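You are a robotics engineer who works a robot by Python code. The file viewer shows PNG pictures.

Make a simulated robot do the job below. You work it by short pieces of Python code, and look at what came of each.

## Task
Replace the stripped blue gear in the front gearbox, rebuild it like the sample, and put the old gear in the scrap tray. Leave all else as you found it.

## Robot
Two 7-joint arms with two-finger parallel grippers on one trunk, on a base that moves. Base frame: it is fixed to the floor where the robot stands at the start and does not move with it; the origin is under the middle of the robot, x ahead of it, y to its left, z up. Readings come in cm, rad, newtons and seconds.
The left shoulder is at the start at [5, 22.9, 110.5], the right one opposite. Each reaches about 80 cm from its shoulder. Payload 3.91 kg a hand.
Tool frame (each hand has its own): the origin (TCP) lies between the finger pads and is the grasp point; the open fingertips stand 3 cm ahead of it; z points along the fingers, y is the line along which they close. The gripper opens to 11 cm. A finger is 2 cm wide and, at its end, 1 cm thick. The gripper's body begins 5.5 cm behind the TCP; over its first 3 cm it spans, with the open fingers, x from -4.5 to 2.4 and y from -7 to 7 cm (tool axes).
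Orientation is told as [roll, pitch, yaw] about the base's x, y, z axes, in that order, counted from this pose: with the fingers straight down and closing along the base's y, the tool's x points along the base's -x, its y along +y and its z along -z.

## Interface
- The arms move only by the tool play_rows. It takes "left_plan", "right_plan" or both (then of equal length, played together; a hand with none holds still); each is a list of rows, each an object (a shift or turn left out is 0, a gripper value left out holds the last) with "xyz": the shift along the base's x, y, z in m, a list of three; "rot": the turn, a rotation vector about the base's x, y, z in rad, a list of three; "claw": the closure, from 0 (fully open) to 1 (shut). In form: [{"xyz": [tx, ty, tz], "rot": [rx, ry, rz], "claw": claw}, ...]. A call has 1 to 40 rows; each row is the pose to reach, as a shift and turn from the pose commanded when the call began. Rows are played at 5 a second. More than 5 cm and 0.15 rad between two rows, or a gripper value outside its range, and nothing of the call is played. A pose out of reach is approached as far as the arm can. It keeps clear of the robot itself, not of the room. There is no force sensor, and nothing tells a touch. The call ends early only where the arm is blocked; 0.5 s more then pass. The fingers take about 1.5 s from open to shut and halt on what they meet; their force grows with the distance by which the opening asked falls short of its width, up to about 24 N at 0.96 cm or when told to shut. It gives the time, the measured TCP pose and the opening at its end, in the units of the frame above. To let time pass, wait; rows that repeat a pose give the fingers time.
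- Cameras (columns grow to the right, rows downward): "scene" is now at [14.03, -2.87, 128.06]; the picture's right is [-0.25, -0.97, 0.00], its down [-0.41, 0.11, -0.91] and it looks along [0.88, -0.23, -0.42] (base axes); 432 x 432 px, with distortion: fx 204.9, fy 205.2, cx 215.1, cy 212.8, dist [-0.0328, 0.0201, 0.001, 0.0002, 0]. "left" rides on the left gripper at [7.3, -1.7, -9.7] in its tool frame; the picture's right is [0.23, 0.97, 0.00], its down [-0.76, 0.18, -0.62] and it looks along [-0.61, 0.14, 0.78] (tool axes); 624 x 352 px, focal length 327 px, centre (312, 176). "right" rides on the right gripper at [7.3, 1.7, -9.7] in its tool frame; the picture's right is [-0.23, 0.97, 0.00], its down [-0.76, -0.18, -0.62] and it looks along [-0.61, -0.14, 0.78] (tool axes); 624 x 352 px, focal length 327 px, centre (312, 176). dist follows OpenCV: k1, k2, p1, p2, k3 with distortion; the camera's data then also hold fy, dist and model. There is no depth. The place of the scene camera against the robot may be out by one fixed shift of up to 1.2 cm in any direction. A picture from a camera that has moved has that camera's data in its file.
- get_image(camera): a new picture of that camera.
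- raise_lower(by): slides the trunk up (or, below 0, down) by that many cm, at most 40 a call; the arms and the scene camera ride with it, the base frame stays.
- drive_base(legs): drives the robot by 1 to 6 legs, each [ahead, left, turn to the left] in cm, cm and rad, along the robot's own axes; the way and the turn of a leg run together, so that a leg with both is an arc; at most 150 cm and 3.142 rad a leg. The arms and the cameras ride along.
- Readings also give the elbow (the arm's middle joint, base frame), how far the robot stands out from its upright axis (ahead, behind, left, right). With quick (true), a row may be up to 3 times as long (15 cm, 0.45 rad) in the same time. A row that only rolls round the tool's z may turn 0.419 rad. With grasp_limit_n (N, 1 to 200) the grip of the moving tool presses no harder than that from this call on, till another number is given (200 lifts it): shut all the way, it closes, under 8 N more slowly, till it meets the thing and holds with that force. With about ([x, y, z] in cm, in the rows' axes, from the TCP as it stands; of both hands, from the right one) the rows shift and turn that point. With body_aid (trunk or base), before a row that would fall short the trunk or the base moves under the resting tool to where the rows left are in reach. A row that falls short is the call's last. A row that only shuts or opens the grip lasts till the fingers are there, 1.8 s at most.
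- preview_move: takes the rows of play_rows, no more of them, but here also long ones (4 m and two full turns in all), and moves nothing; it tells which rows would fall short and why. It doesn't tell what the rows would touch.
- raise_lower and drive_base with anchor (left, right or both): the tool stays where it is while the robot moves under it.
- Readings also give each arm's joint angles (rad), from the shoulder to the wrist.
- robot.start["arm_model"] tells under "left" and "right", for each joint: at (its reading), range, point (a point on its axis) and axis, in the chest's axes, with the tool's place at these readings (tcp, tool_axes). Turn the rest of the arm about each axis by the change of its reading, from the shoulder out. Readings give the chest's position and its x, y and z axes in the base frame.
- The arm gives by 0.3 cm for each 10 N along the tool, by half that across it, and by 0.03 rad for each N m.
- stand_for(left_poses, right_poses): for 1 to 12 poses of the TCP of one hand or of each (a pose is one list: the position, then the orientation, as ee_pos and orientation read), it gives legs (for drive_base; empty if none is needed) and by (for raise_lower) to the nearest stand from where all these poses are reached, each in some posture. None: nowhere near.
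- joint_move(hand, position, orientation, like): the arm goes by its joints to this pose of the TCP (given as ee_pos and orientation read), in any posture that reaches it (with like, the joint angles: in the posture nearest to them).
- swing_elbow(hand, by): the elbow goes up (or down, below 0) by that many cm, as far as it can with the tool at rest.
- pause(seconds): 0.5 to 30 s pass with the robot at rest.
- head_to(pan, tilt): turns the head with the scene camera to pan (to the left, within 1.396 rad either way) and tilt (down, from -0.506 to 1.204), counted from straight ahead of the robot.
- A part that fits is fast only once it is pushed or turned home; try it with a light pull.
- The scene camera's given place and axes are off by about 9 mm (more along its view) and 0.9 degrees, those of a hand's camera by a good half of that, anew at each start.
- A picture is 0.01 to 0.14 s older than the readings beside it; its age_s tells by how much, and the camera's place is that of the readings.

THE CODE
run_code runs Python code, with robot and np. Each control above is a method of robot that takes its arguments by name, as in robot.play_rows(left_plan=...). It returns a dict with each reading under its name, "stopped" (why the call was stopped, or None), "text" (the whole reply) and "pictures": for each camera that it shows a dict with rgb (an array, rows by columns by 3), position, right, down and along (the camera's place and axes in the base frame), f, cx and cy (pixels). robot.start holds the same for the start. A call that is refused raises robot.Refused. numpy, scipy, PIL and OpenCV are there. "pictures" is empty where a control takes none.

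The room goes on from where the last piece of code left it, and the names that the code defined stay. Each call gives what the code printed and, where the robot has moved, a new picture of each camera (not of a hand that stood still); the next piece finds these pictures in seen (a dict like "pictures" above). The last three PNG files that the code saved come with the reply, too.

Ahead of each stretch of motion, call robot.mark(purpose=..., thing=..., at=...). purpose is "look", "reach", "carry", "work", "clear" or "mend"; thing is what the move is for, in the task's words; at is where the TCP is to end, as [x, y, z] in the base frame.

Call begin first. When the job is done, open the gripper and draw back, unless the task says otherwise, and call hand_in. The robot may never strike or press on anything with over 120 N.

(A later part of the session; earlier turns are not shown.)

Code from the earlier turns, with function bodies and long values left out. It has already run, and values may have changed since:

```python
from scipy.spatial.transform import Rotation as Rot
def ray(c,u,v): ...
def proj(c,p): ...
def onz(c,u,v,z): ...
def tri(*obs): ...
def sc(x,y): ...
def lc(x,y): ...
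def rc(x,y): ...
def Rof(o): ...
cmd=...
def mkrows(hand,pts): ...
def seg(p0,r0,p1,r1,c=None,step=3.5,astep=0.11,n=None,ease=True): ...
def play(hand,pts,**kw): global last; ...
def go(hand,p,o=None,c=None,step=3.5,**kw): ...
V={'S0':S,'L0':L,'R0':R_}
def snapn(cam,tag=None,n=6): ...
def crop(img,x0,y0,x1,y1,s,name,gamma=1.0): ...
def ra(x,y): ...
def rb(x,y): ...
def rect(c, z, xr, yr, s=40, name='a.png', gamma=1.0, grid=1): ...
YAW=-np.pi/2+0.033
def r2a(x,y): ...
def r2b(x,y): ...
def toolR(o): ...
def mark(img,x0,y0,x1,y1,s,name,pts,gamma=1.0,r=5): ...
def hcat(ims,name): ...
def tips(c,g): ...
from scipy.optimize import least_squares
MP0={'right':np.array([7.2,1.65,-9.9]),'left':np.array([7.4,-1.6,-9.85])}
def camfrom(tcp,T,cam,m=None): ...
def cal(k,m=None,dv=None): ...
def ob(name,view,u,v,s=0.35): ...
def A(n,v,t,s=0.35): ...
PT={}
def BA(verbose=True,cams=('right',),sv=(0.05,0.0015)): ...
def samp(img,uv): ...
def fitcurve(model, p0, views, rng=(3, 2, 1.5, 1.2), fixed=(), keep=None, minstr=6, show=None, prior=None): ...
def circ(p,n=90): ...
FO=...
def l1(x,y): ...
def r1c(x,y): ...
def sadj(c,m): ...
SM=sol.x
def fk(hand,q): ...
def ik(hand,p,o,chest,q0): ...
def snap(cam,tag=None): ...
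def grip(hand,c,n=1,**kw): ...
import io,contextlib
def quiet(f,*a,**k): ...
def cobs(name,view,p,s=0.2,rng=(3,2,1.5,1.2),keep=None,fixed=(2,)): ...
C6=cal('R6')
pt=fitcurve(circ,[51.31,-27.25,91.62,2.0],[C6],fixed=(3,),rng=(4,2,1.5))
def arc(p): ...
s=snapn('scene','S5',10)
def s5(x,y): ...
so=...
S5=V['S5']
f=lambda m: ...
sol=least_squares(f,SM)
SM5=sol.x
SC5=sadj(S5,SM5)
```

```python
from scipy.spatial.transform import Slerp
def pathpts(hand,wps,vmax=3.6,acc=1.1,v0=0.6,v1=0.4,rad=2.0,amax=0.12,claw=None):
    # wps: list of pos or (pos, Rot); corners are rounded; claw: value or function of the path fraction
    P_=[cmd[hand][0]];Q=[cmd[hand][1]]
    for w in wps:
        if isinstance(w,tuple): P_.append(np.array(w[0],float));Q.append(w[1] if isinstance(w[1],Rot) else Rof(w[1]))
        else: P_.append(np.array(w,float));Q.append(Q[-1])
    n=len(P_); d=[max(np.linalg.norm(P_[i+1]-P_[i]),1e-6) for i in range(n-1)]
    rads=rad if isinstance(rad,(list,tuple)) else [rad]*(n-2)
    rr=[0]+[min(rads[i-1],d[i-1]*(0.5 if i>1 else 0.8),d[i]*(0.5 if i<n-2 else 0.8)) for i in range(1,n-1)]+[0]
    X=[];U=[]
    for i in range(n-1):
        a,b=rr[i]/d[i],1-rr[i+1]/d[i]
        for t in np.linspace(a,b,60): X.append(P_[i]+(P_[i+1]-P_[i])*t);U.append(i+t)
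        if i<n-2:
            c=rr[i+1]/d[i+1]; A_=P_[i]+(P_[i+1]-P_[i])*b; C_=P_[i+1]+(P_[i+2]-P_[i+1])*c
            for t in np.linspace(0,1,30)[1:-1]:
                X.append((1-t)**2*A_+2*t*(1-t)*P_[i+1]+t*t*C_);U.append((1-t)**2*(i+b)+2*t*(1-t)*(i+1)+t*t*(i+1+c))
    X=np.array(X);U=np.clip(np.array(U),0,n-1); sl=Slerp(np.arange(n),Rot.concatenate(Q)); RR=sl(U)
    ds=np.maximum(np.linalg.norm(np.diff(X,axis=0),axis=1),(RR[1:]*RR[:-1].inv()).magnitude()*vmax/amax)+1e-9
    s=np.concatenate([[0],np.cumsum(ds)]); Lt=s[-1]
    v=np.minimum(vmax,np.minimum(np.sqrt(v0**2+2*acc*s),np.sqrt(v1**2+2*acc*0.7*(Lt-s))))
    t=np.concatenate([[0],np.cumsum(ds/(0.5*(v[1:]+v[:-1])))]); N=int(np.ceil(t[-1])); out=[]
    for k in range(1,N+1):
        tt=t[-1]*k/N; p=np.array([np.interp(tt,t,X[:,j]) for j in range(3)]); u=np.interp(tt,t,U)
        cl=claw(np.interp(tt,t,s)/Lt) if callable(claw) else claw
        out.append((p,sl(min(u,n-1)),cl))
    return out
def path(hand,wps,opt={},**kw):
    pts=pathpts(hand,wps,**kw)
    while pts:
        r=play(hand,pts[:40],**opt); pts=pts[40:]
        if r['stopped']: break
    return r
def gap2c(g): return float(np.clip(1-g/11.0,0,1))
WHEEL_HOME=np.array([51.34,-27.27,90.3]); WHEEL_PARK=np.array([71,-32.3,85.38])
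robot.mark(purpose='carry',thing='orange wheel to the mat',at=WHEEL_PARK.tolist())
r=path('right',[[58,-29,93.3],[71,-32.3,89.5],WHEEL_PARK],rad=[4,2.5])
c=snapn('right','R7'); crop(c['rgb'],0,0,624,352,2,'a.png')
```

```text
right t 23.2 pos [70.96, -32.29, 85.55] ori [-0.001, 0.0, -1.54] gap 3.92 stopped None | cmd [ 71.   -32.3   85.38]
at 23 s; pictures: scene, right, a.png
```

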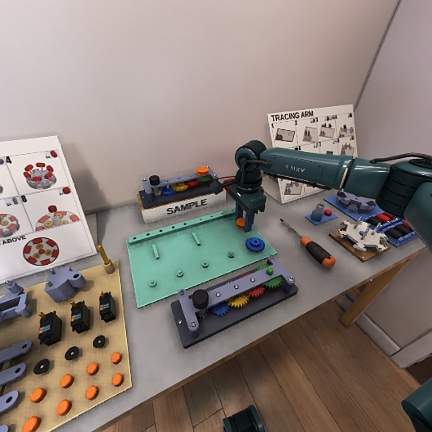

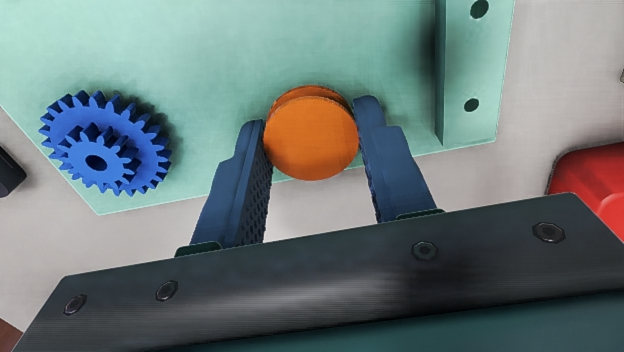

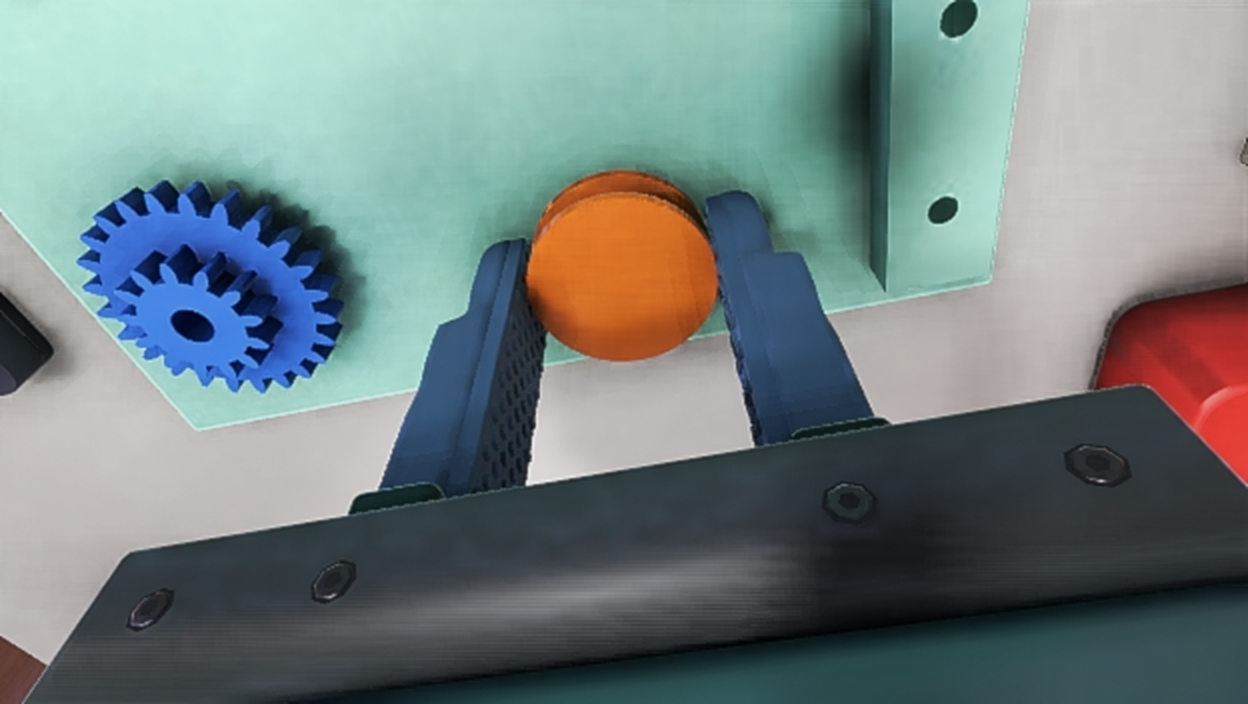

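```python
cobs('new','R7',[62.2,-31.03,84.5,0.4],rng=(6,3,2,1.5))
hcat([mark(V['R7']['rgb'],85,200,115,224,16,None,[]),mark(V['R7']['rgb'],425,85,510,152,8,None,[])],'a.png')
print(V['R7']['position']-toolR([0,0,YAW])@MP0['right'])
```

```text
new R7 [ 62.319 -30.926  84.5     0.406]
[ 71.28845522 -32.35052007  85.43      ]
at 23 s; pictures: a.png
```

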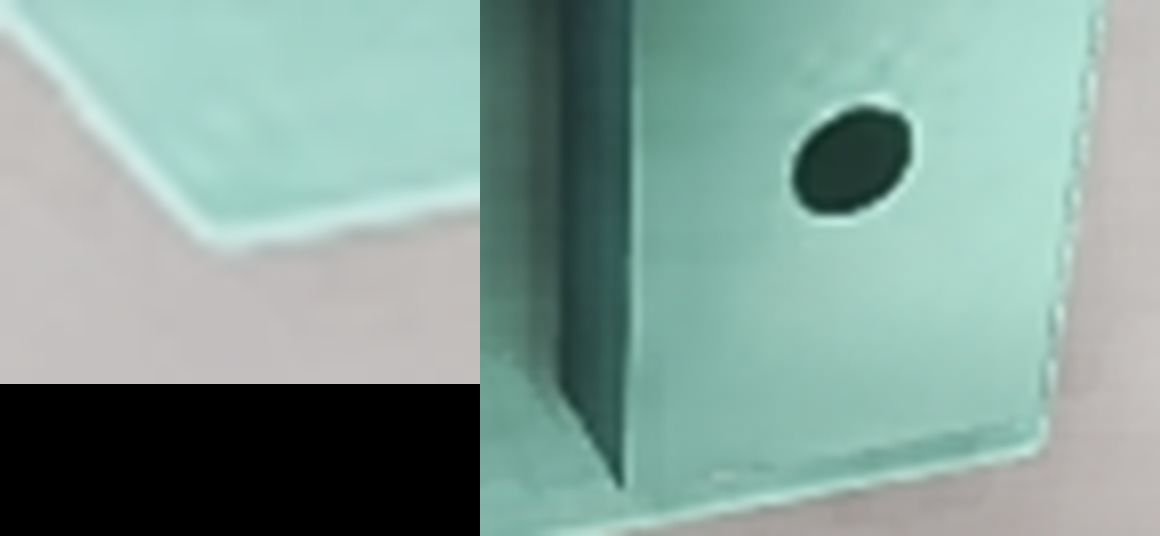

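```python
ob('matR','R7',85+211/16,200+254/16,0.4)
BA(cams=('right','left'),sv=(0.06,0.0012))
```

```text
cost 36.9 n 60 finger [0.956 3.003 0.046]
mount right [ 0.087  -0.0676 -0.1185 -0.0119  0.0058  0.0003] +- [0.0634 0.036  0.0932 0.0019 0.0026 0.0017]
mount left [ 1.401e-01 -6.159e-01  4.310e-02  4.000e-04  2.100e-03  7.000e-03] +- [0.0793 0.0927 0.0941 0.0048 0.0046 0.0031]
L1 [-0.0412 -0.007  -0.0291  0.0001  0.0001 -0.0002]
R0 [ 0.034   0.0111  0.0424  0.0003 -0.0005 -0.0001]
R1 [-0.0282 -0.0271 -0.0341  0.0001  0.0005 -0.0002]
R2 [-0.0102  0.0908  0.0393  0.0004 -0.0003  0.0008]
R3 [ 0.03   -0.0411 -0.0014 -0.0003 -0.0002 -0.0004]
R4 [-0.0212 -0.0263 -0.0491  0.      0.0005 -0.0004]
R6 [ 0.0429  0.0417  0.006   0.0001 -0.0002  0.0001]
R7 [-0.006  -0.042   0.026   0.      0.0001  0.0001]
NR [ 48.19 -30.35  87.38] +- [0.04 0.05 0.1 ]
FR [ 54.61 -30.21  87.31] +- [0.04 0.06 0.12]
red [ 51.18 -23.02  87.16] +- [0.03 0.04 0.11]
orange [ 51.31 -27.24  88.63] +- [0.03 0.04 0.1 ]
new [ 62.22 -31.03  84.43] +- [0.04 0.05 0.11]
blue [ 50.92 -15.3   87.25] +- [0.08 0.06 0.17]
yel [ 51.05 -19.31  87.22] +- [0.09 0.05 0.2 ]
FL [53.96 -9.04 87.39] +- [0.09 0.07 0.18]
matL [5.731e+01 4.000e-02 8.204e+01] +- [0.14 0.12 0.24]
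peg2 [ 62.   -23.9   82.65] +- [0.23 0.09 0.33]
redhole [ 51.18 -23.05  86.95] +- [0.03 0.04 0.1 ]
matR [ 58.17 -35.52  82.25] +- [0.04 0.06 0.12]
[('fing', 7.71, [0.0, -0.9])]
at 23 s; pictures: none, as the robot has not moved
```

```python
robot.mark(purpose='clear',thing='orange wheel',at=[71,-32.3,89])
r=grip('right',gap2c(5.2))
c=snapn('right','R8',3)
robot.mark(purpose='reach',thing='black knob of the front gearbox',at=[50.82,-11.7,94])
r=path('right',[[71,-32.3,90.5],[58,-19,94.5],[50.82,-11.7,94]],rad=[2.5,5],claw=gap2c(5.2))
c=snapn('right','R9'); crop(c['rgb'],160,0,480,230,4,'a.png')
print(quiet(fitcurve,circ,[71,-32.25,83.65,2.0],[cal('R7')],fixed=(3,),rng=(4,2,1.5)),quiet(fitcurve,circ,[71,-32.25,83.65,2.0],[cal('R8')],fixed=(3,),rng=(4,2,1.5)))
```

```text
right t 23.8 pos [71.29, -32.34, 85.51] ori [0.003, 0.0, -1.537] gap 5.12 stopped None | cmd [ 71.   -32.3   85.38]
right t 26.7 pos [50.79, -11.82, 94.06] ori [0.001, -0.001, -1.537] gap 5.21 stopped None | cmd [ 50.82 -11.7   94.  ]
[ 71.02844605 -32.0475859   84.06249769   2.        ] [ 70.84924211 -32.25096221  83.56333926   2.        ]
at 27 s; pictures: scene, right, a.png
```

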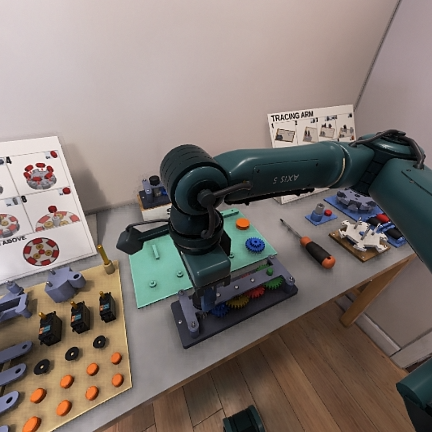

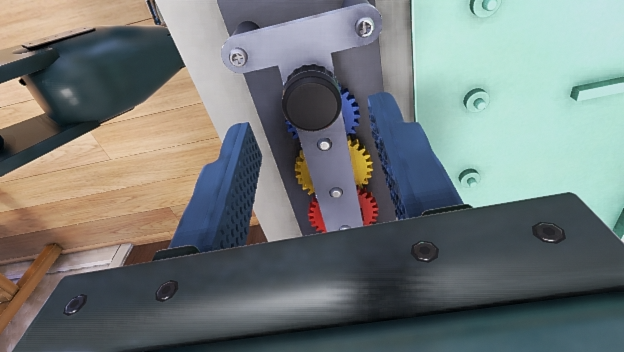

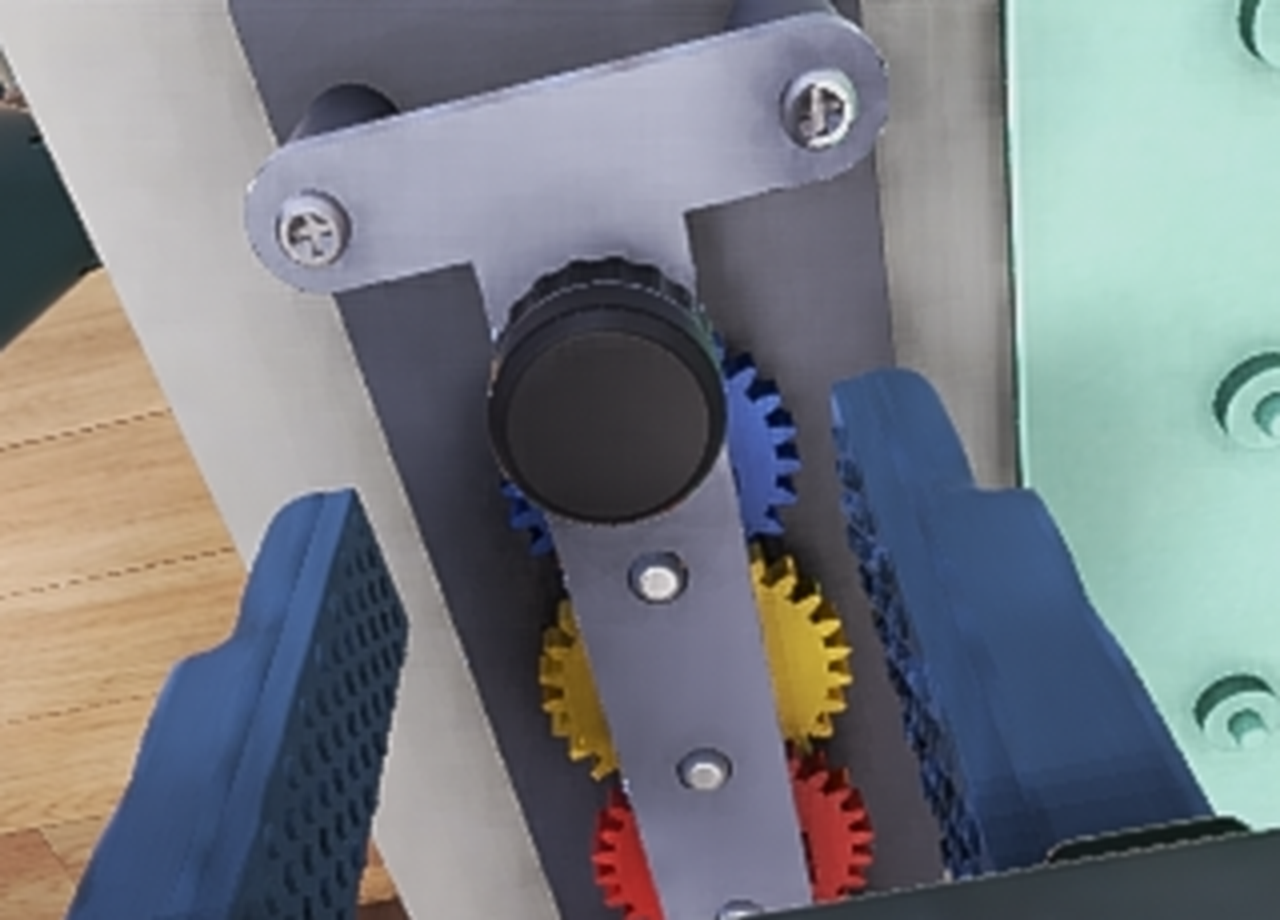

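```python
def r9(x,y): return (None,160+x/4,y/4)
A('NL','R9',r9(311,235));A('NL','R1',rb(878,32),0.5);A('FL','R9',r9(821,113));A('blue','R9',r9(657,580));A('yel','R9',r9(705,773))
for v in ['R1','R9']:
    cobs('bluehole',v,[50.92,-15.3,86.95,0.46],rng=(2,1.5,1.2));cobs('yelhole',v,[51.05,-19.3,86.95,0.46],rng=(2,1.5,1.2))
BA(cams=('right','left'),sv=(0.06,0.0012))
C9=cal('R9')
pk=fitcurve(circ,[50.82,-11.7,89.2,1.2],[C9,cal('R1')],rng=(3,1.5,1.2),show='a.png')
crop(V['R9']['rgb'],440,0,624,200,5,'b.png')
```

```text
bluehole R1 [ 50.979 -15.31   86.95    0.429]
yelhole R1 [ 51.074 -19.3    86.95    0.407]
bluehole R9 [ 50.944 -15.206  86.95    0.441]
yelhole R9 [ 51.072 -19.261  86.95    0.472]
cost 47.8 n 69 finger [0.955 3.002 0.042]
mount right [ 0.076  -0.0761 -0.1147 -0.0123  0.0062  0.    ] +- [0.0564 0.0348 0.0895 0.0018 0.0024 0.0016]
mount left [ 0.1234 -0.6718  0.0658 -0.0028  0.0023  0.0055] +- [0.0711 0.0701 0.091  0.0035 0.0043 0.0026]
L1 [-0.0423  0.0182 -0.036   0.0003  0.0001 -0.0002]
R0 [ 0.0318  0.0031  0.0319  0.0001 -0.0004 -0.0001]
R1 [-0.0412 -0.0236  0.0013  0.0003  0.0005 -0.0003]
R2 [-0.0105  0.0991  0.0415  0.0004 -0.0003  0.0008]
R3 [ 0.0295 -0.0329  0.0005 -0.0003 -0.0002 -0.0004]
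R4 [-0.0197 -0.0162 -0.048   0.      0.0005 -0.0004]
R6 [ 0.043   0.0504  0.0071  0.0001 -0.0002  0.    ]
R7 [-0.006  -0.0316  0.0212  0.      0.0001  0.0001]
R9 [ 0.0153 -0.0665 -0.0195 -0.0002 -0.      0.0001]
NR [ 48.19 -30.35  87.36] +- [0.03 0.04 0.1 ]
FR [ 54.61 -30.21  87.3 ] +- [0.04 0.06 0.12]
red [ 51.18 -23.02  87.16] +- [0.03 0.04 0.11]
orange [ 51.31 -27.24  88.62] +- [0.03 0.04 0.1 ]
new [ 62.23 -31.03  84.42] +- [0.04 0.05 0.11]
blue [ 50.97 -15.25  87.13] +- [0.04 0.05 0.12]
yel [ 51.1  -19.27  87.1 ] +- [0.04 0.05 0.12]
FL [54.03 -8.99 87.32] +- [0.05 0.05 0.13]
matL [57.35  0.13 81.98] +- [0.11 0.09 0.19]
peg2 [ 62.16 -23.9   82.44] +- [0.15 0.09 0.22]
redhole [ 51.18 -23.05  86.95] +- [0.03 0.04 0.1 ]
matR [ 58.17 -35.52  82.24] +- [0.04 0.06 0.12]
NL [47.61 -9.17 87.34] +- [0.05 0.05 0.12]
bluehole [ 50.97 -15.28  86.93] +- [0.04 0.04 0.12]
yelhole [ 51.08 -19.29  86.96] +- [0.04 0.04 0.12]
[('fing', 7.71, [0.0, -0.9])]
fit [ 50.858 -11.685  89.186   1.296] n 169 med 0.32
at 27 s; pictures: a.png, b.png
```

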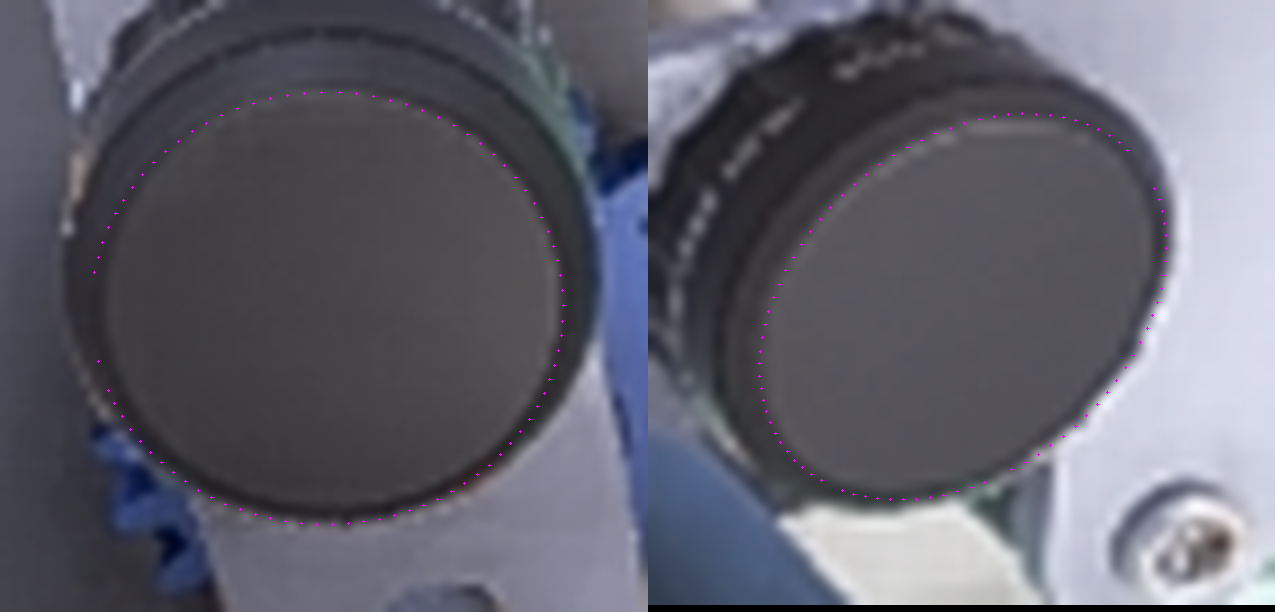

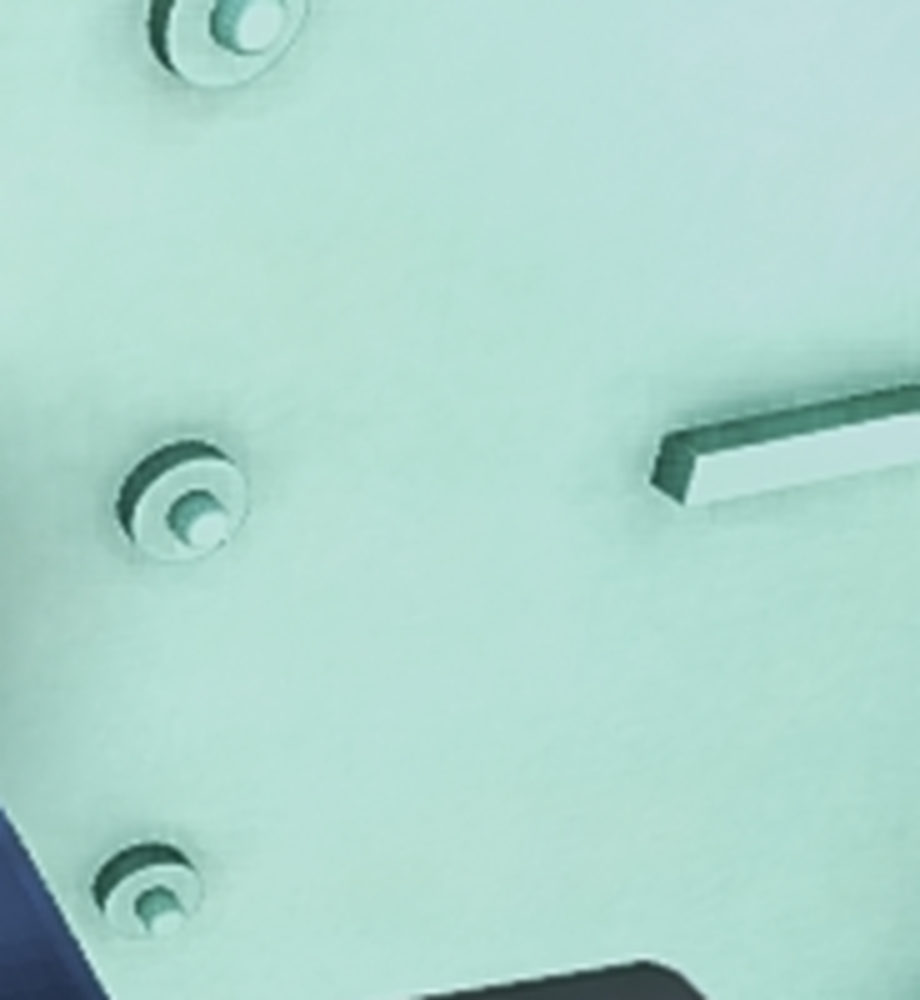

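```python
KNOB_HOME=np.array([50.85,-11.66,90.3])
robot.mark(purpose='reach',thing='black knob of the front gearbox',at=KNOB_HOME.tolist())
r=path('right',[KNOB_HOME],vmax=1.5,claw=gap2c(4.2))
c=snapn('right','R10',3)
robot.mark(purpose='work',thing='pull the black knob off its shaft',at=(KNOB_HOME+[0,0,3.2]).tolist())
r=grip('right',1.0)
c=snapn('right','R11',3)
p,rr=cmd['right']
r=play('right',seg(p,rr,p+[0,0,1.0],rr,n=4,ease=False)+seg(p+[0,0,1.0],rr,p+[0,0,3.2],rr,n=4,ease=False))
c=snapn('right','R12')
hcat([mark(V[k]['rgb'],220,0,420,220,2,None,[]) for k in('R10','R11','R12')],'a.png')
```

```text
right t 27.9 pos [50.86, -11.8, 90.37] ori [0.001, -0.001, -1.537] gap 4.22 stopped None | cmd [ 50.85 -11.66  90.3 ]
right t 28.7 pos [50.85, -11.8, 90.35] ori [0.001, -0.001, -1.537] gap 2.95 stopped None | cmd [ 50.85 -11.66  90.3 ]
right t 30.7 pos [50.79, -11.72, 93.61] ori [0.001, -0.001, -1.537] gap 2.94 stopped None | cmd [ 50.85 -11.66  93.5 ]
at 31 s; pictures: scene, right, a.png
```

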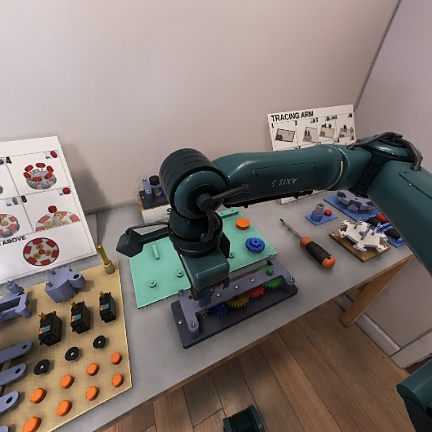

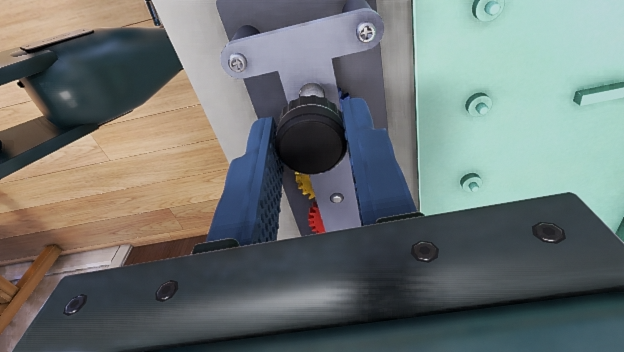

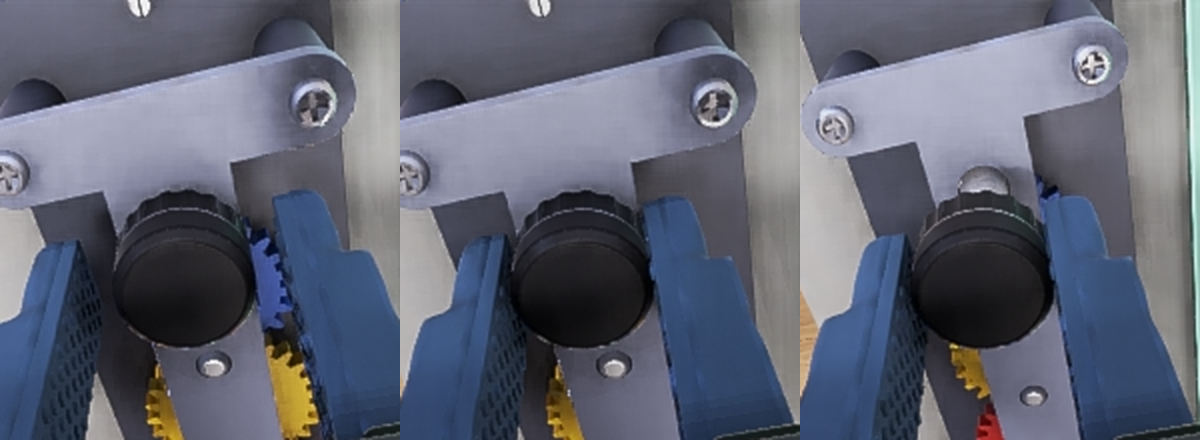

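```python
KNOB_PARK=np.array([71,-27.2,85.38])
robot.mark(purpose='carry',thing='black knob to the mat',at=KNOB_PARK.tolist())
r=path('right',[[58,-17,93.5],[71,-27.2,89.5],KNOB_PARK],rad=[4,2.5])
c=snapn('right','R13')
robot.mark(purpose='clear',thing='black knob',at=[71,-27.2,90])
r=grip('right',gap2c(4.4))
c=snapn('right','R14')
hcat([mark(V[k]['rgb'],220,40,420,220,3,None,[]) for k in('R13','R14')],'a.png')
s=snapn('scene','S6',8); crop(s['rgb'],170,255,305,345,9,'b.png')
```

```text
right t 33.5 pos [71.06, -27.15, 85.59] ori [0.001, -0.001, -1.537] gap 2.94 stopped None | cmd [ 71.   -27.2   85.38]
right t 34.3 pos [71.01, -27.45, 85.49] ori [0.001, 0.001, -1.538] gap 4.39 stopped None | cmd [ 71.   -27.2   85.38]
at 34 s; pictures: scene, right, a.png, b.png
```

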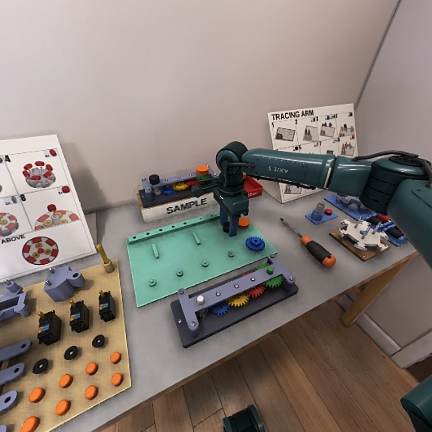

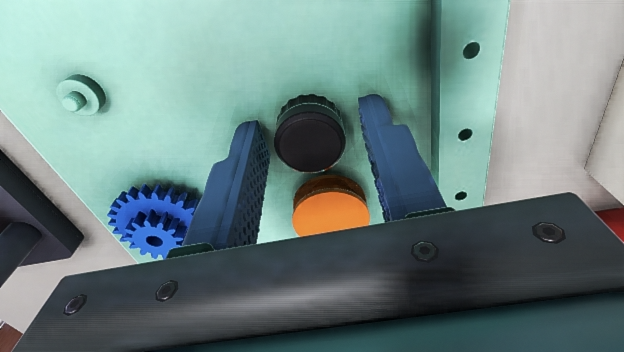

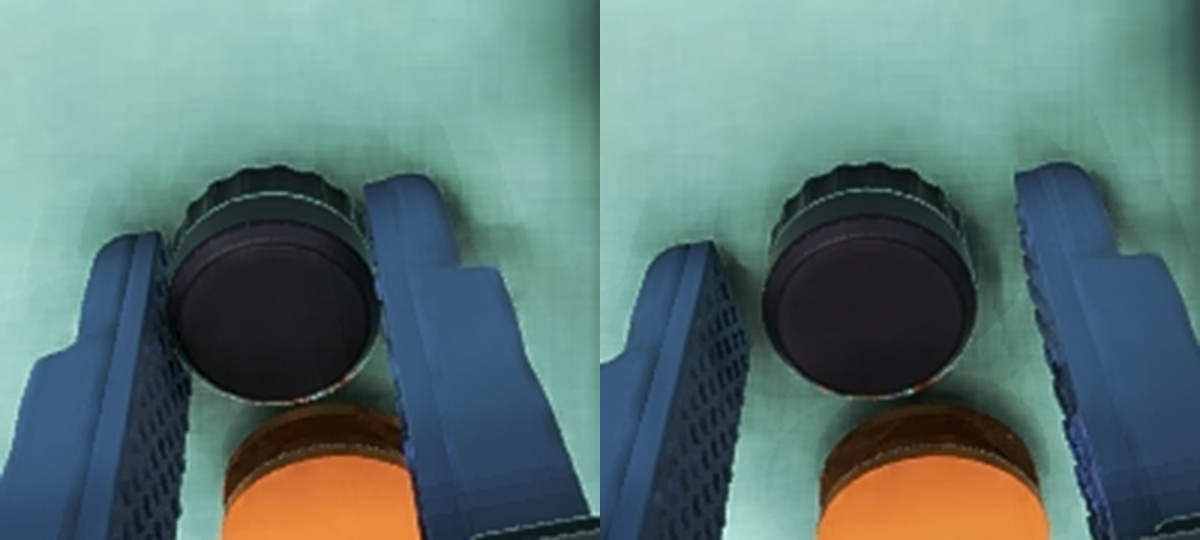

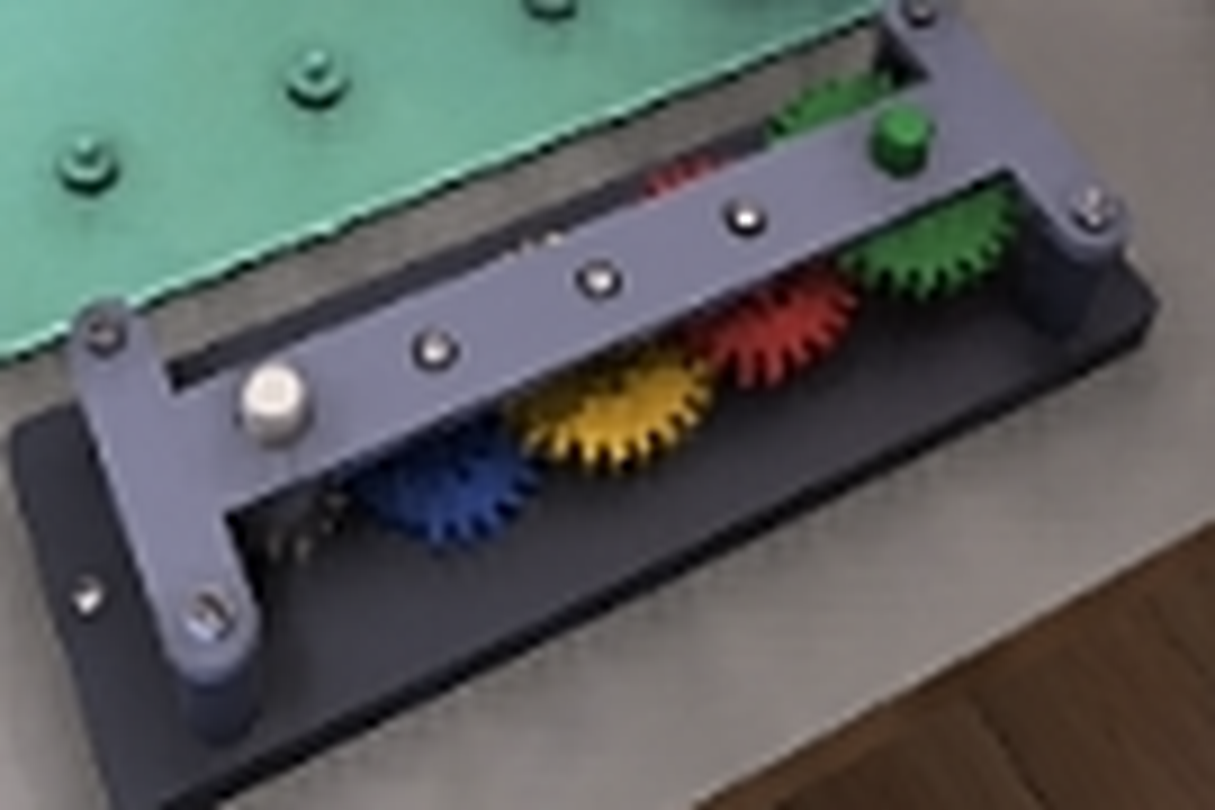

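```python
ctr=(PT['NR']+PT['FR']+PT['NL']+PT['FL'])/4; print(ctr)
BR_HOME=np.array([51.1,-19.68,89.25])
robot.mark(purpose='reach',thing='bridge plate of the front gearbox',at=BR_HOME.tolist())
r=path('right',[[71,-27.2,90.5],[57,-21.5,93.5],[51.1,-19.68,93]],rad=[2.5,4],claw=gap2c(4.4))
c=snapn('right','R15')
r=path('right',[BR_HOME],vmax=1.5,claw=gap2c(4.0))
c=snapn('right','R16')
hcat([mark(V[k]['rgb'],200,0,420,240,3,None,[]) for k in('R15','R16')],'a.png')
```

```text
[ 51.10862168 -19.67741915  87.32927825]
right t 37.0 pos [51.09, -19.7, 93.07] ori [0.001, -0.001, -1.538] gap 4.43 stopped None | cmd [ 51.1  -19.68  93.  ]
right t 38.1 pos [51.16, -19.77, 89.34] ori [0.001, -0.001, -1.538] gap 3.99 stopped None | cmd [ 51.1  -19.68  89.25]
at 38 s; pictures: scene, right, a.png
```

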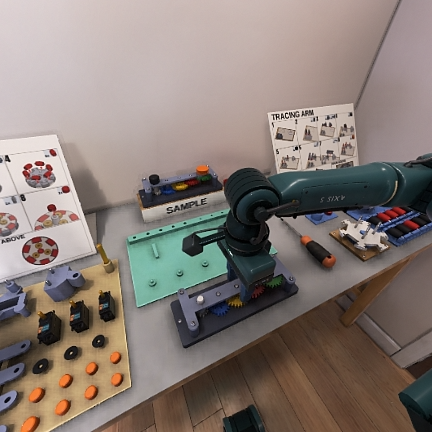

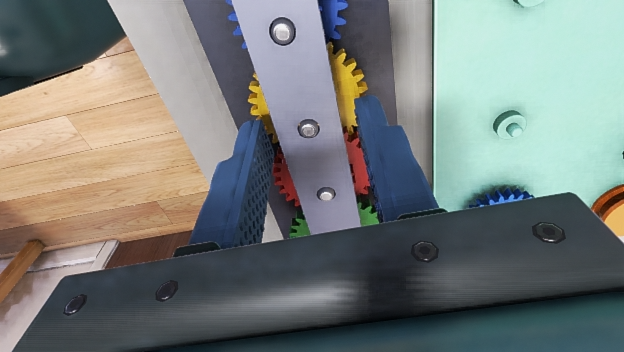

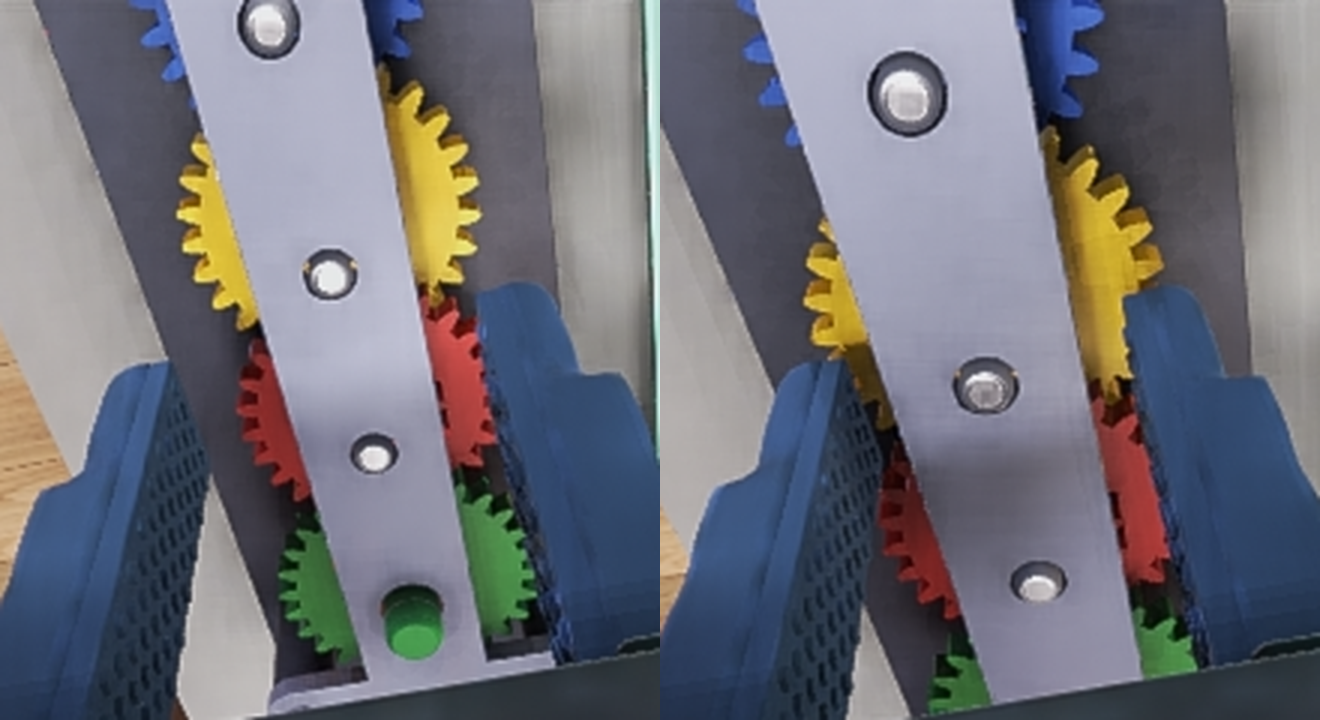

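```python
robot.mark(purpose='work',thing='light pull on the bridge plate',at=(BR_HOME+[0,0,0.5]).tolist())
r=grip('right',1.0,grasp_limit_n=12)
c=snapn('right','R17');sa=snapn('scene',None,6)
p,rr=cmd['right']
r=play('right',seg(p,rr,p+[0,0,0.5],rr,n=3,ease=False))
c=snapn('right','R18');sb=snapn('scene',None,6)
hcat([mark(V[k]['rgb'],240,0,380,220,4,None,[]) for k in('R17','R18')],'a.png')
hcat([mark(s['rgb'],172,280,232,345,10,None,[]) for s in(sa,sb)],'b.png')
```

```text
right t 39.3 pos [51.13, -19.75, 89.36] ori [0.001, -0.001, -1.538] gap 2.72 stopped None | cmd [ 51.1  -19.68  89.25]
right t 40.1 pos [51.14, -19.76, 89.36] ori [-0.004, -0.002, -1.539] gap 2.73 stopped None | cmd [ 51.1  -19.68  89.75]
at 40 s; pictures: scene, right, a.png, b.png
```

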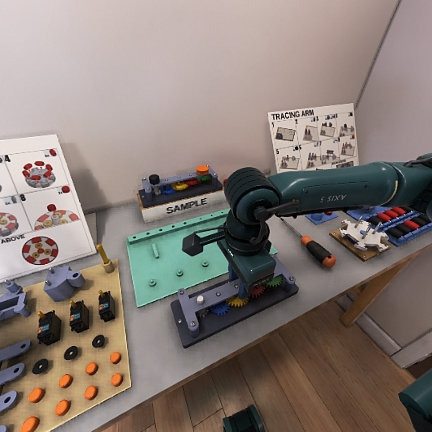

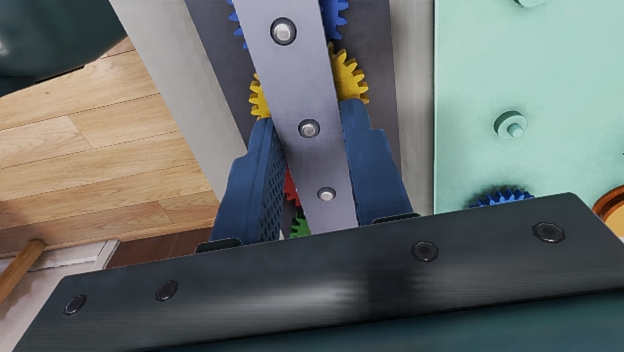

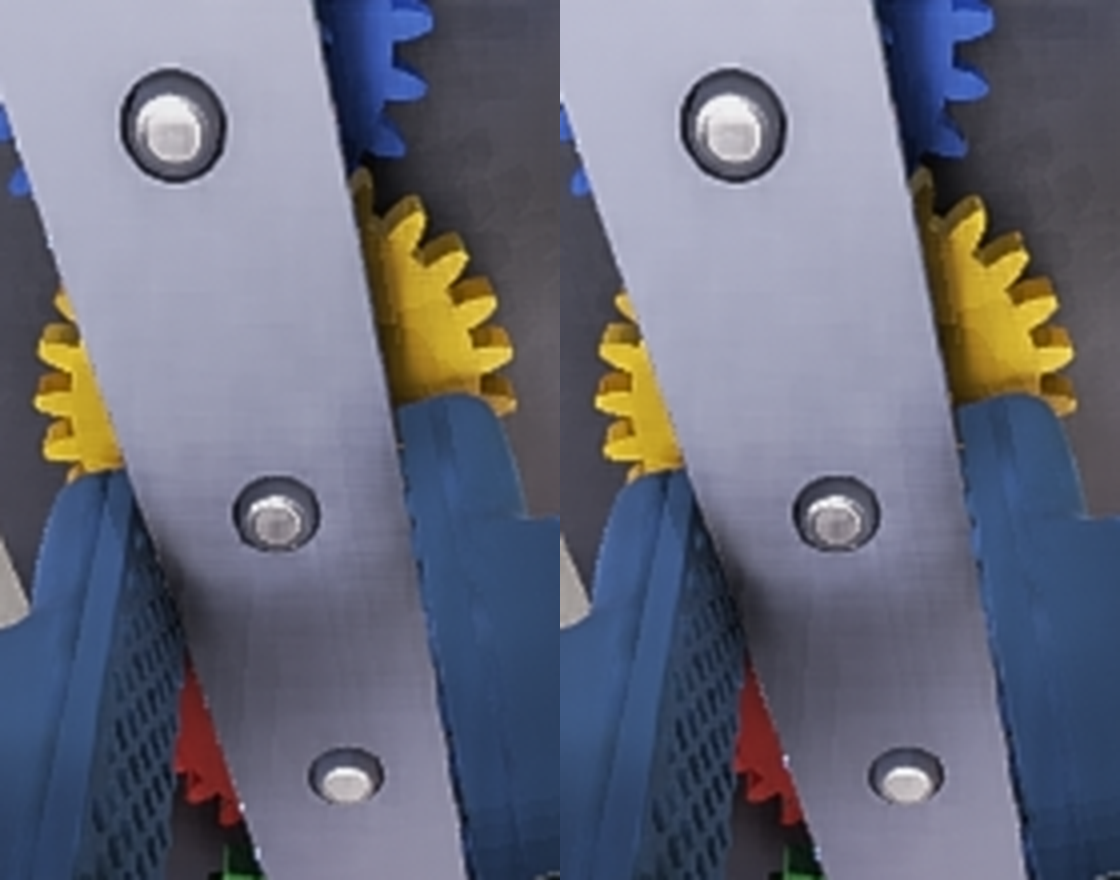

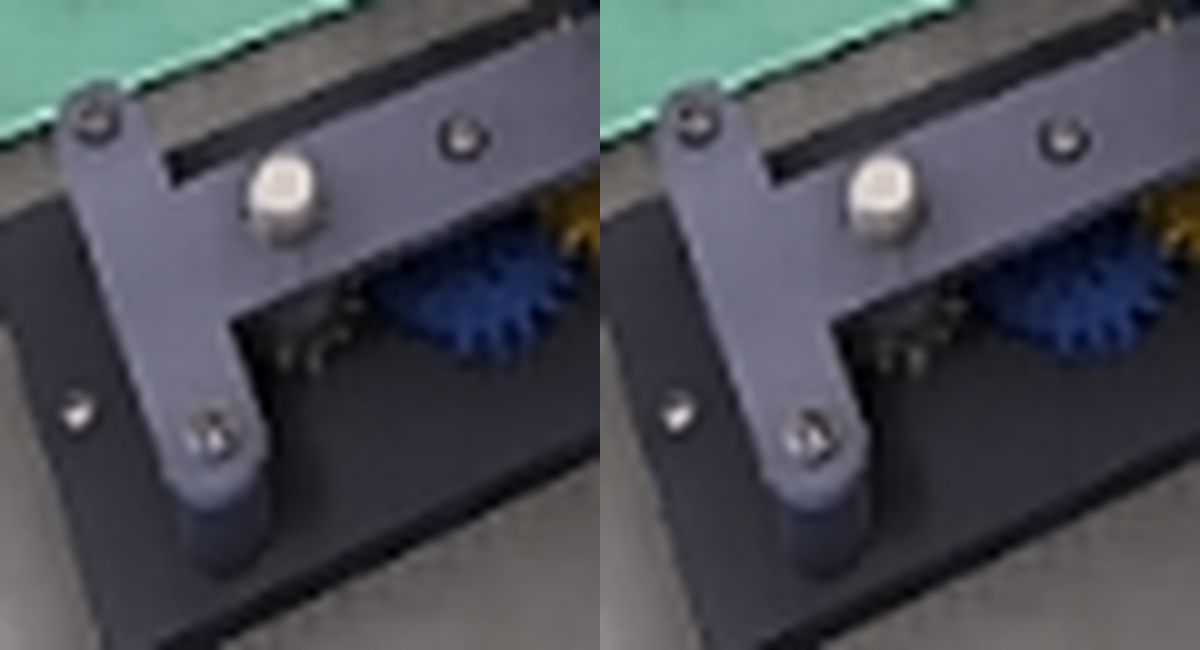

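```python
robot.mark(purpose='clear',thing='bridge plate',at=[51.1,-19.68,92.5])
p,rr=cmd['right']
r=play('right',[(BR_HOME,rr,None),(BR_HOME,rr,gap2c(3.8))],grasp_limit_n=200)
robot.mark(purpose='reach',thing='far right screw of the bridge',at=[54.61,-30.2,92])
r=path('right',[[51.1,-19.68,93],[54.61,-30.2,92.3]],rad=[2],claw=lambda f: gap2c(3.8 if f<0.3 else 2.0))
c=snapn('right','R19',10)
crop(c['rgb'],200,40,400,200,6,'a.png')
print(proj(cal('R19'),[PT['FR'],PT['NR']]))
```

```text
right t 40.8 pos [51.17, -19.76, 89.39] ori [-0.004, -0.002, -1.539] gap 3.82 stopped None | cmd [ 51.1  -19.68  89.25]
right t 42.7 pos [54.63, -30.33, 92.28] ori [-0.002, 0.0, -1.539] gap 2.02 stopped None | cmd [ 54.61 -30.2   92.3 ]
[[311.19022976 108.35416354]
 [191.80368256 133.6055312 ]]
at 43 s; pictures: scene, right, a.png
```

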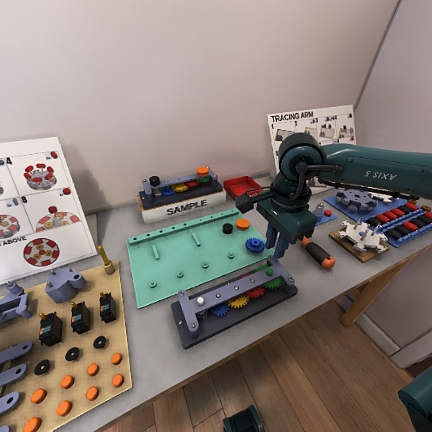

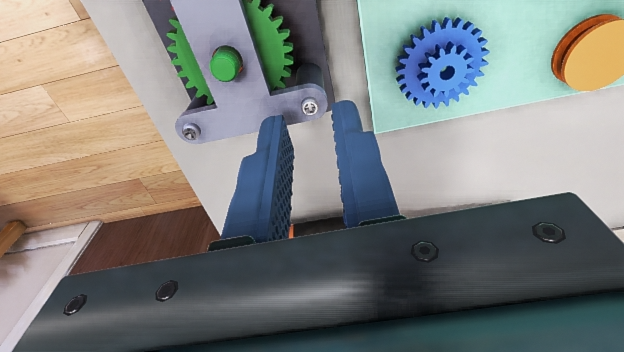

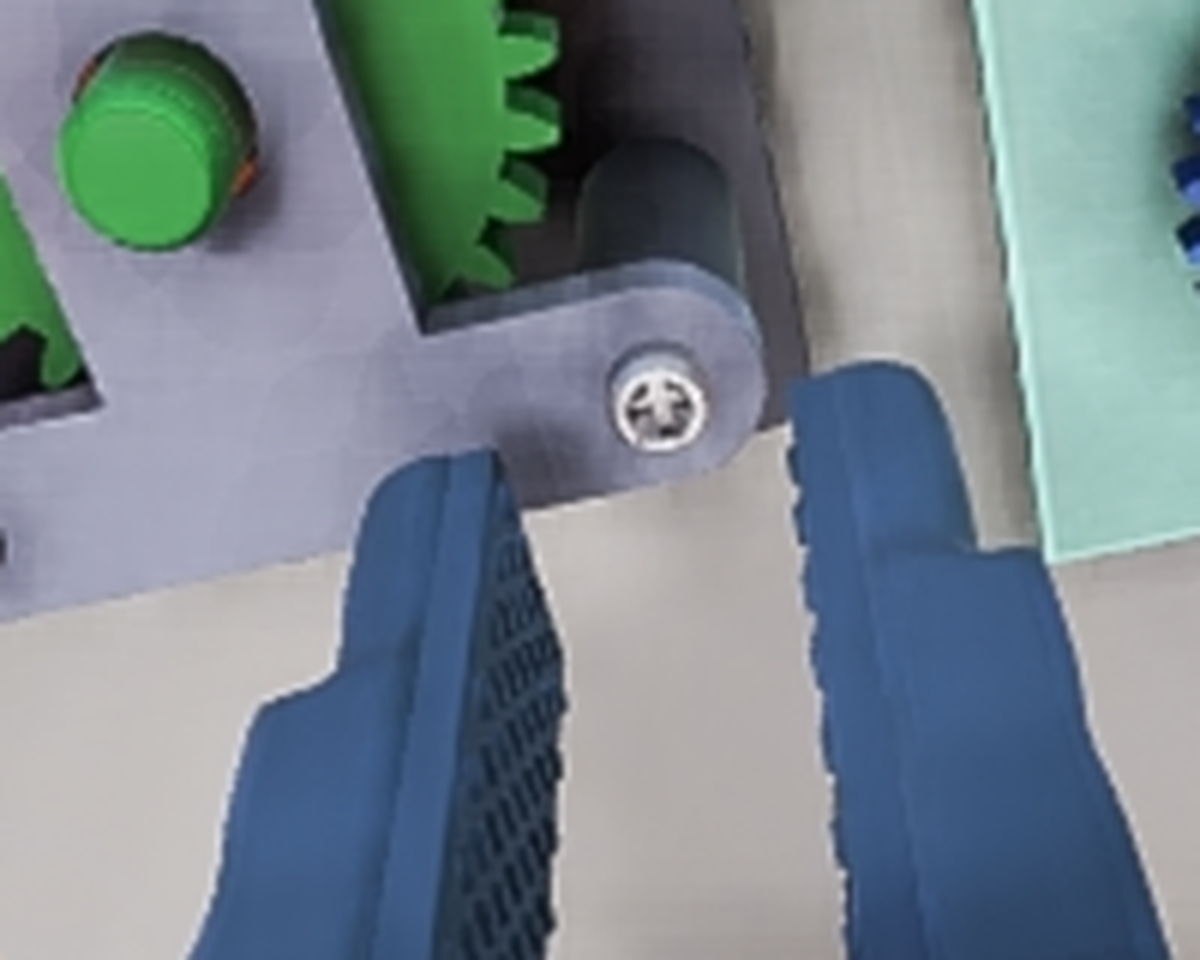

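```python
C=cal('R19'); print(onz(C,309.8,108.3,87.31))
SCR={'FR':np.array([54.55,-30.2])}
robot.mark(purpose='reach',thing='far right screw of the bridge',at=[54.55,-30.2,89.98])
r=path('right',[[54.55,-30.2,89.98]],vmax=1.0,v1=0.2,claw=gap2c(1.5))
c=snapn('right','R20',10)
crop(c['rgb'],265,95,365,175,10,'a.png')
print(proj(cal('R20'),[[54.55,-30.2,87.31]]), c['position']-toolR([0,0,YAW])@MP0['right'])
```

```text
[ 54.54012137 -30.1882466   87.31      ]
right t 43.7 pos [54.56, -30.25, 90.29] ori [0.001, 0.0, -1.54] gap 1.52 stopped None | cmd [ 54.55 -30.2   89.98]
[[311.66685044 131.89447468]] [ 54.72845522 -30.20052007  90.22      ]
at 44 s; pictures: scene, right, a.png
```

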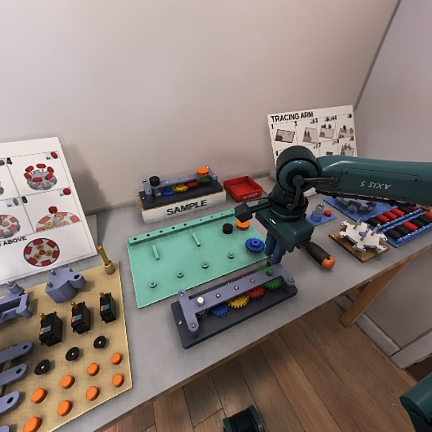

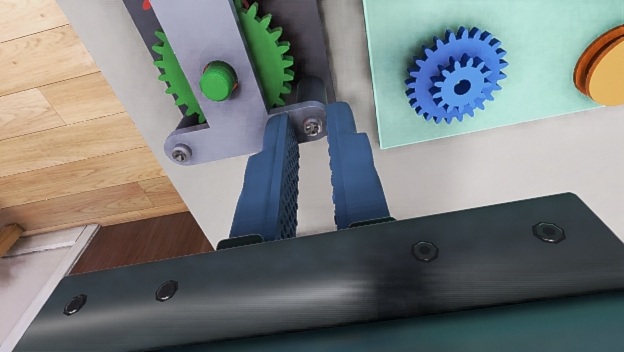

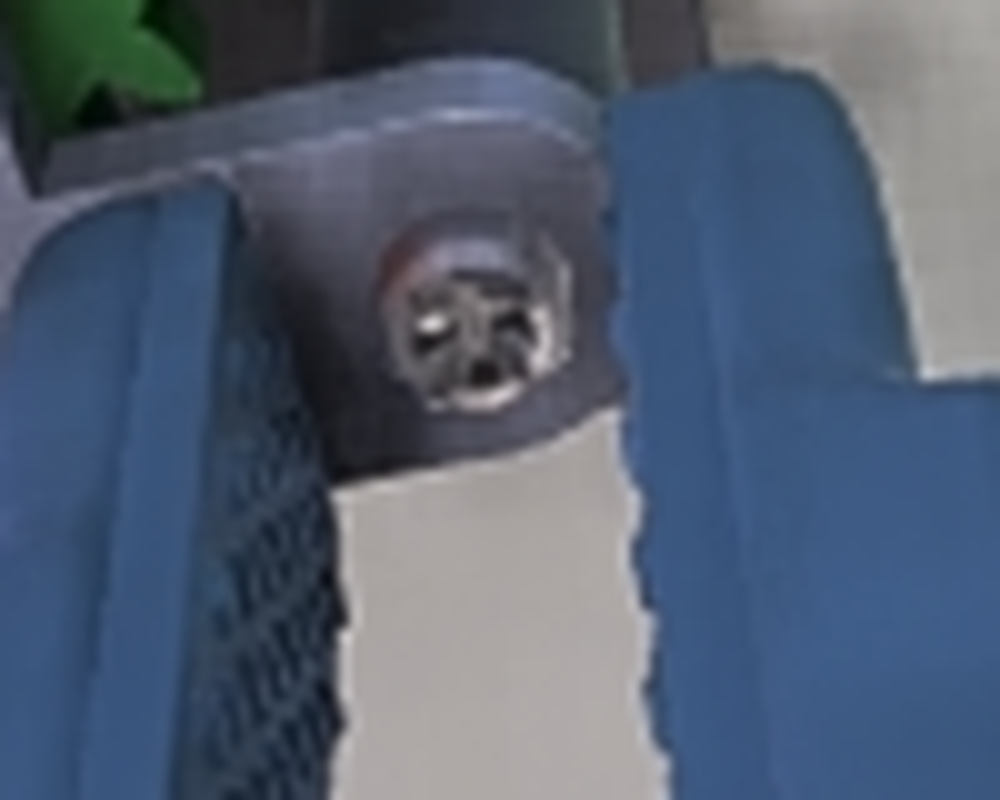

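```python
hcat([mark(V['R20']['rgb'],168,140,196,168,14,None,[]),mark(V['R20']['rgb'],368,135,396,163,14,None,[]),mark(V['R19']['rgb'],177,119,205,147,14,None,[])],'a.png')
for v in ['R19','R20']: cobs('new',v,[62.23,-31.03,84.42,0.4],rng=(5,3,2,1.5))
```

```text
new R19 [ 62.242 -31.023  84.42    0.411]
new R20 [ 62.149 -30.876  84.42    0.404]
at 44 s; pictures: a.png
```

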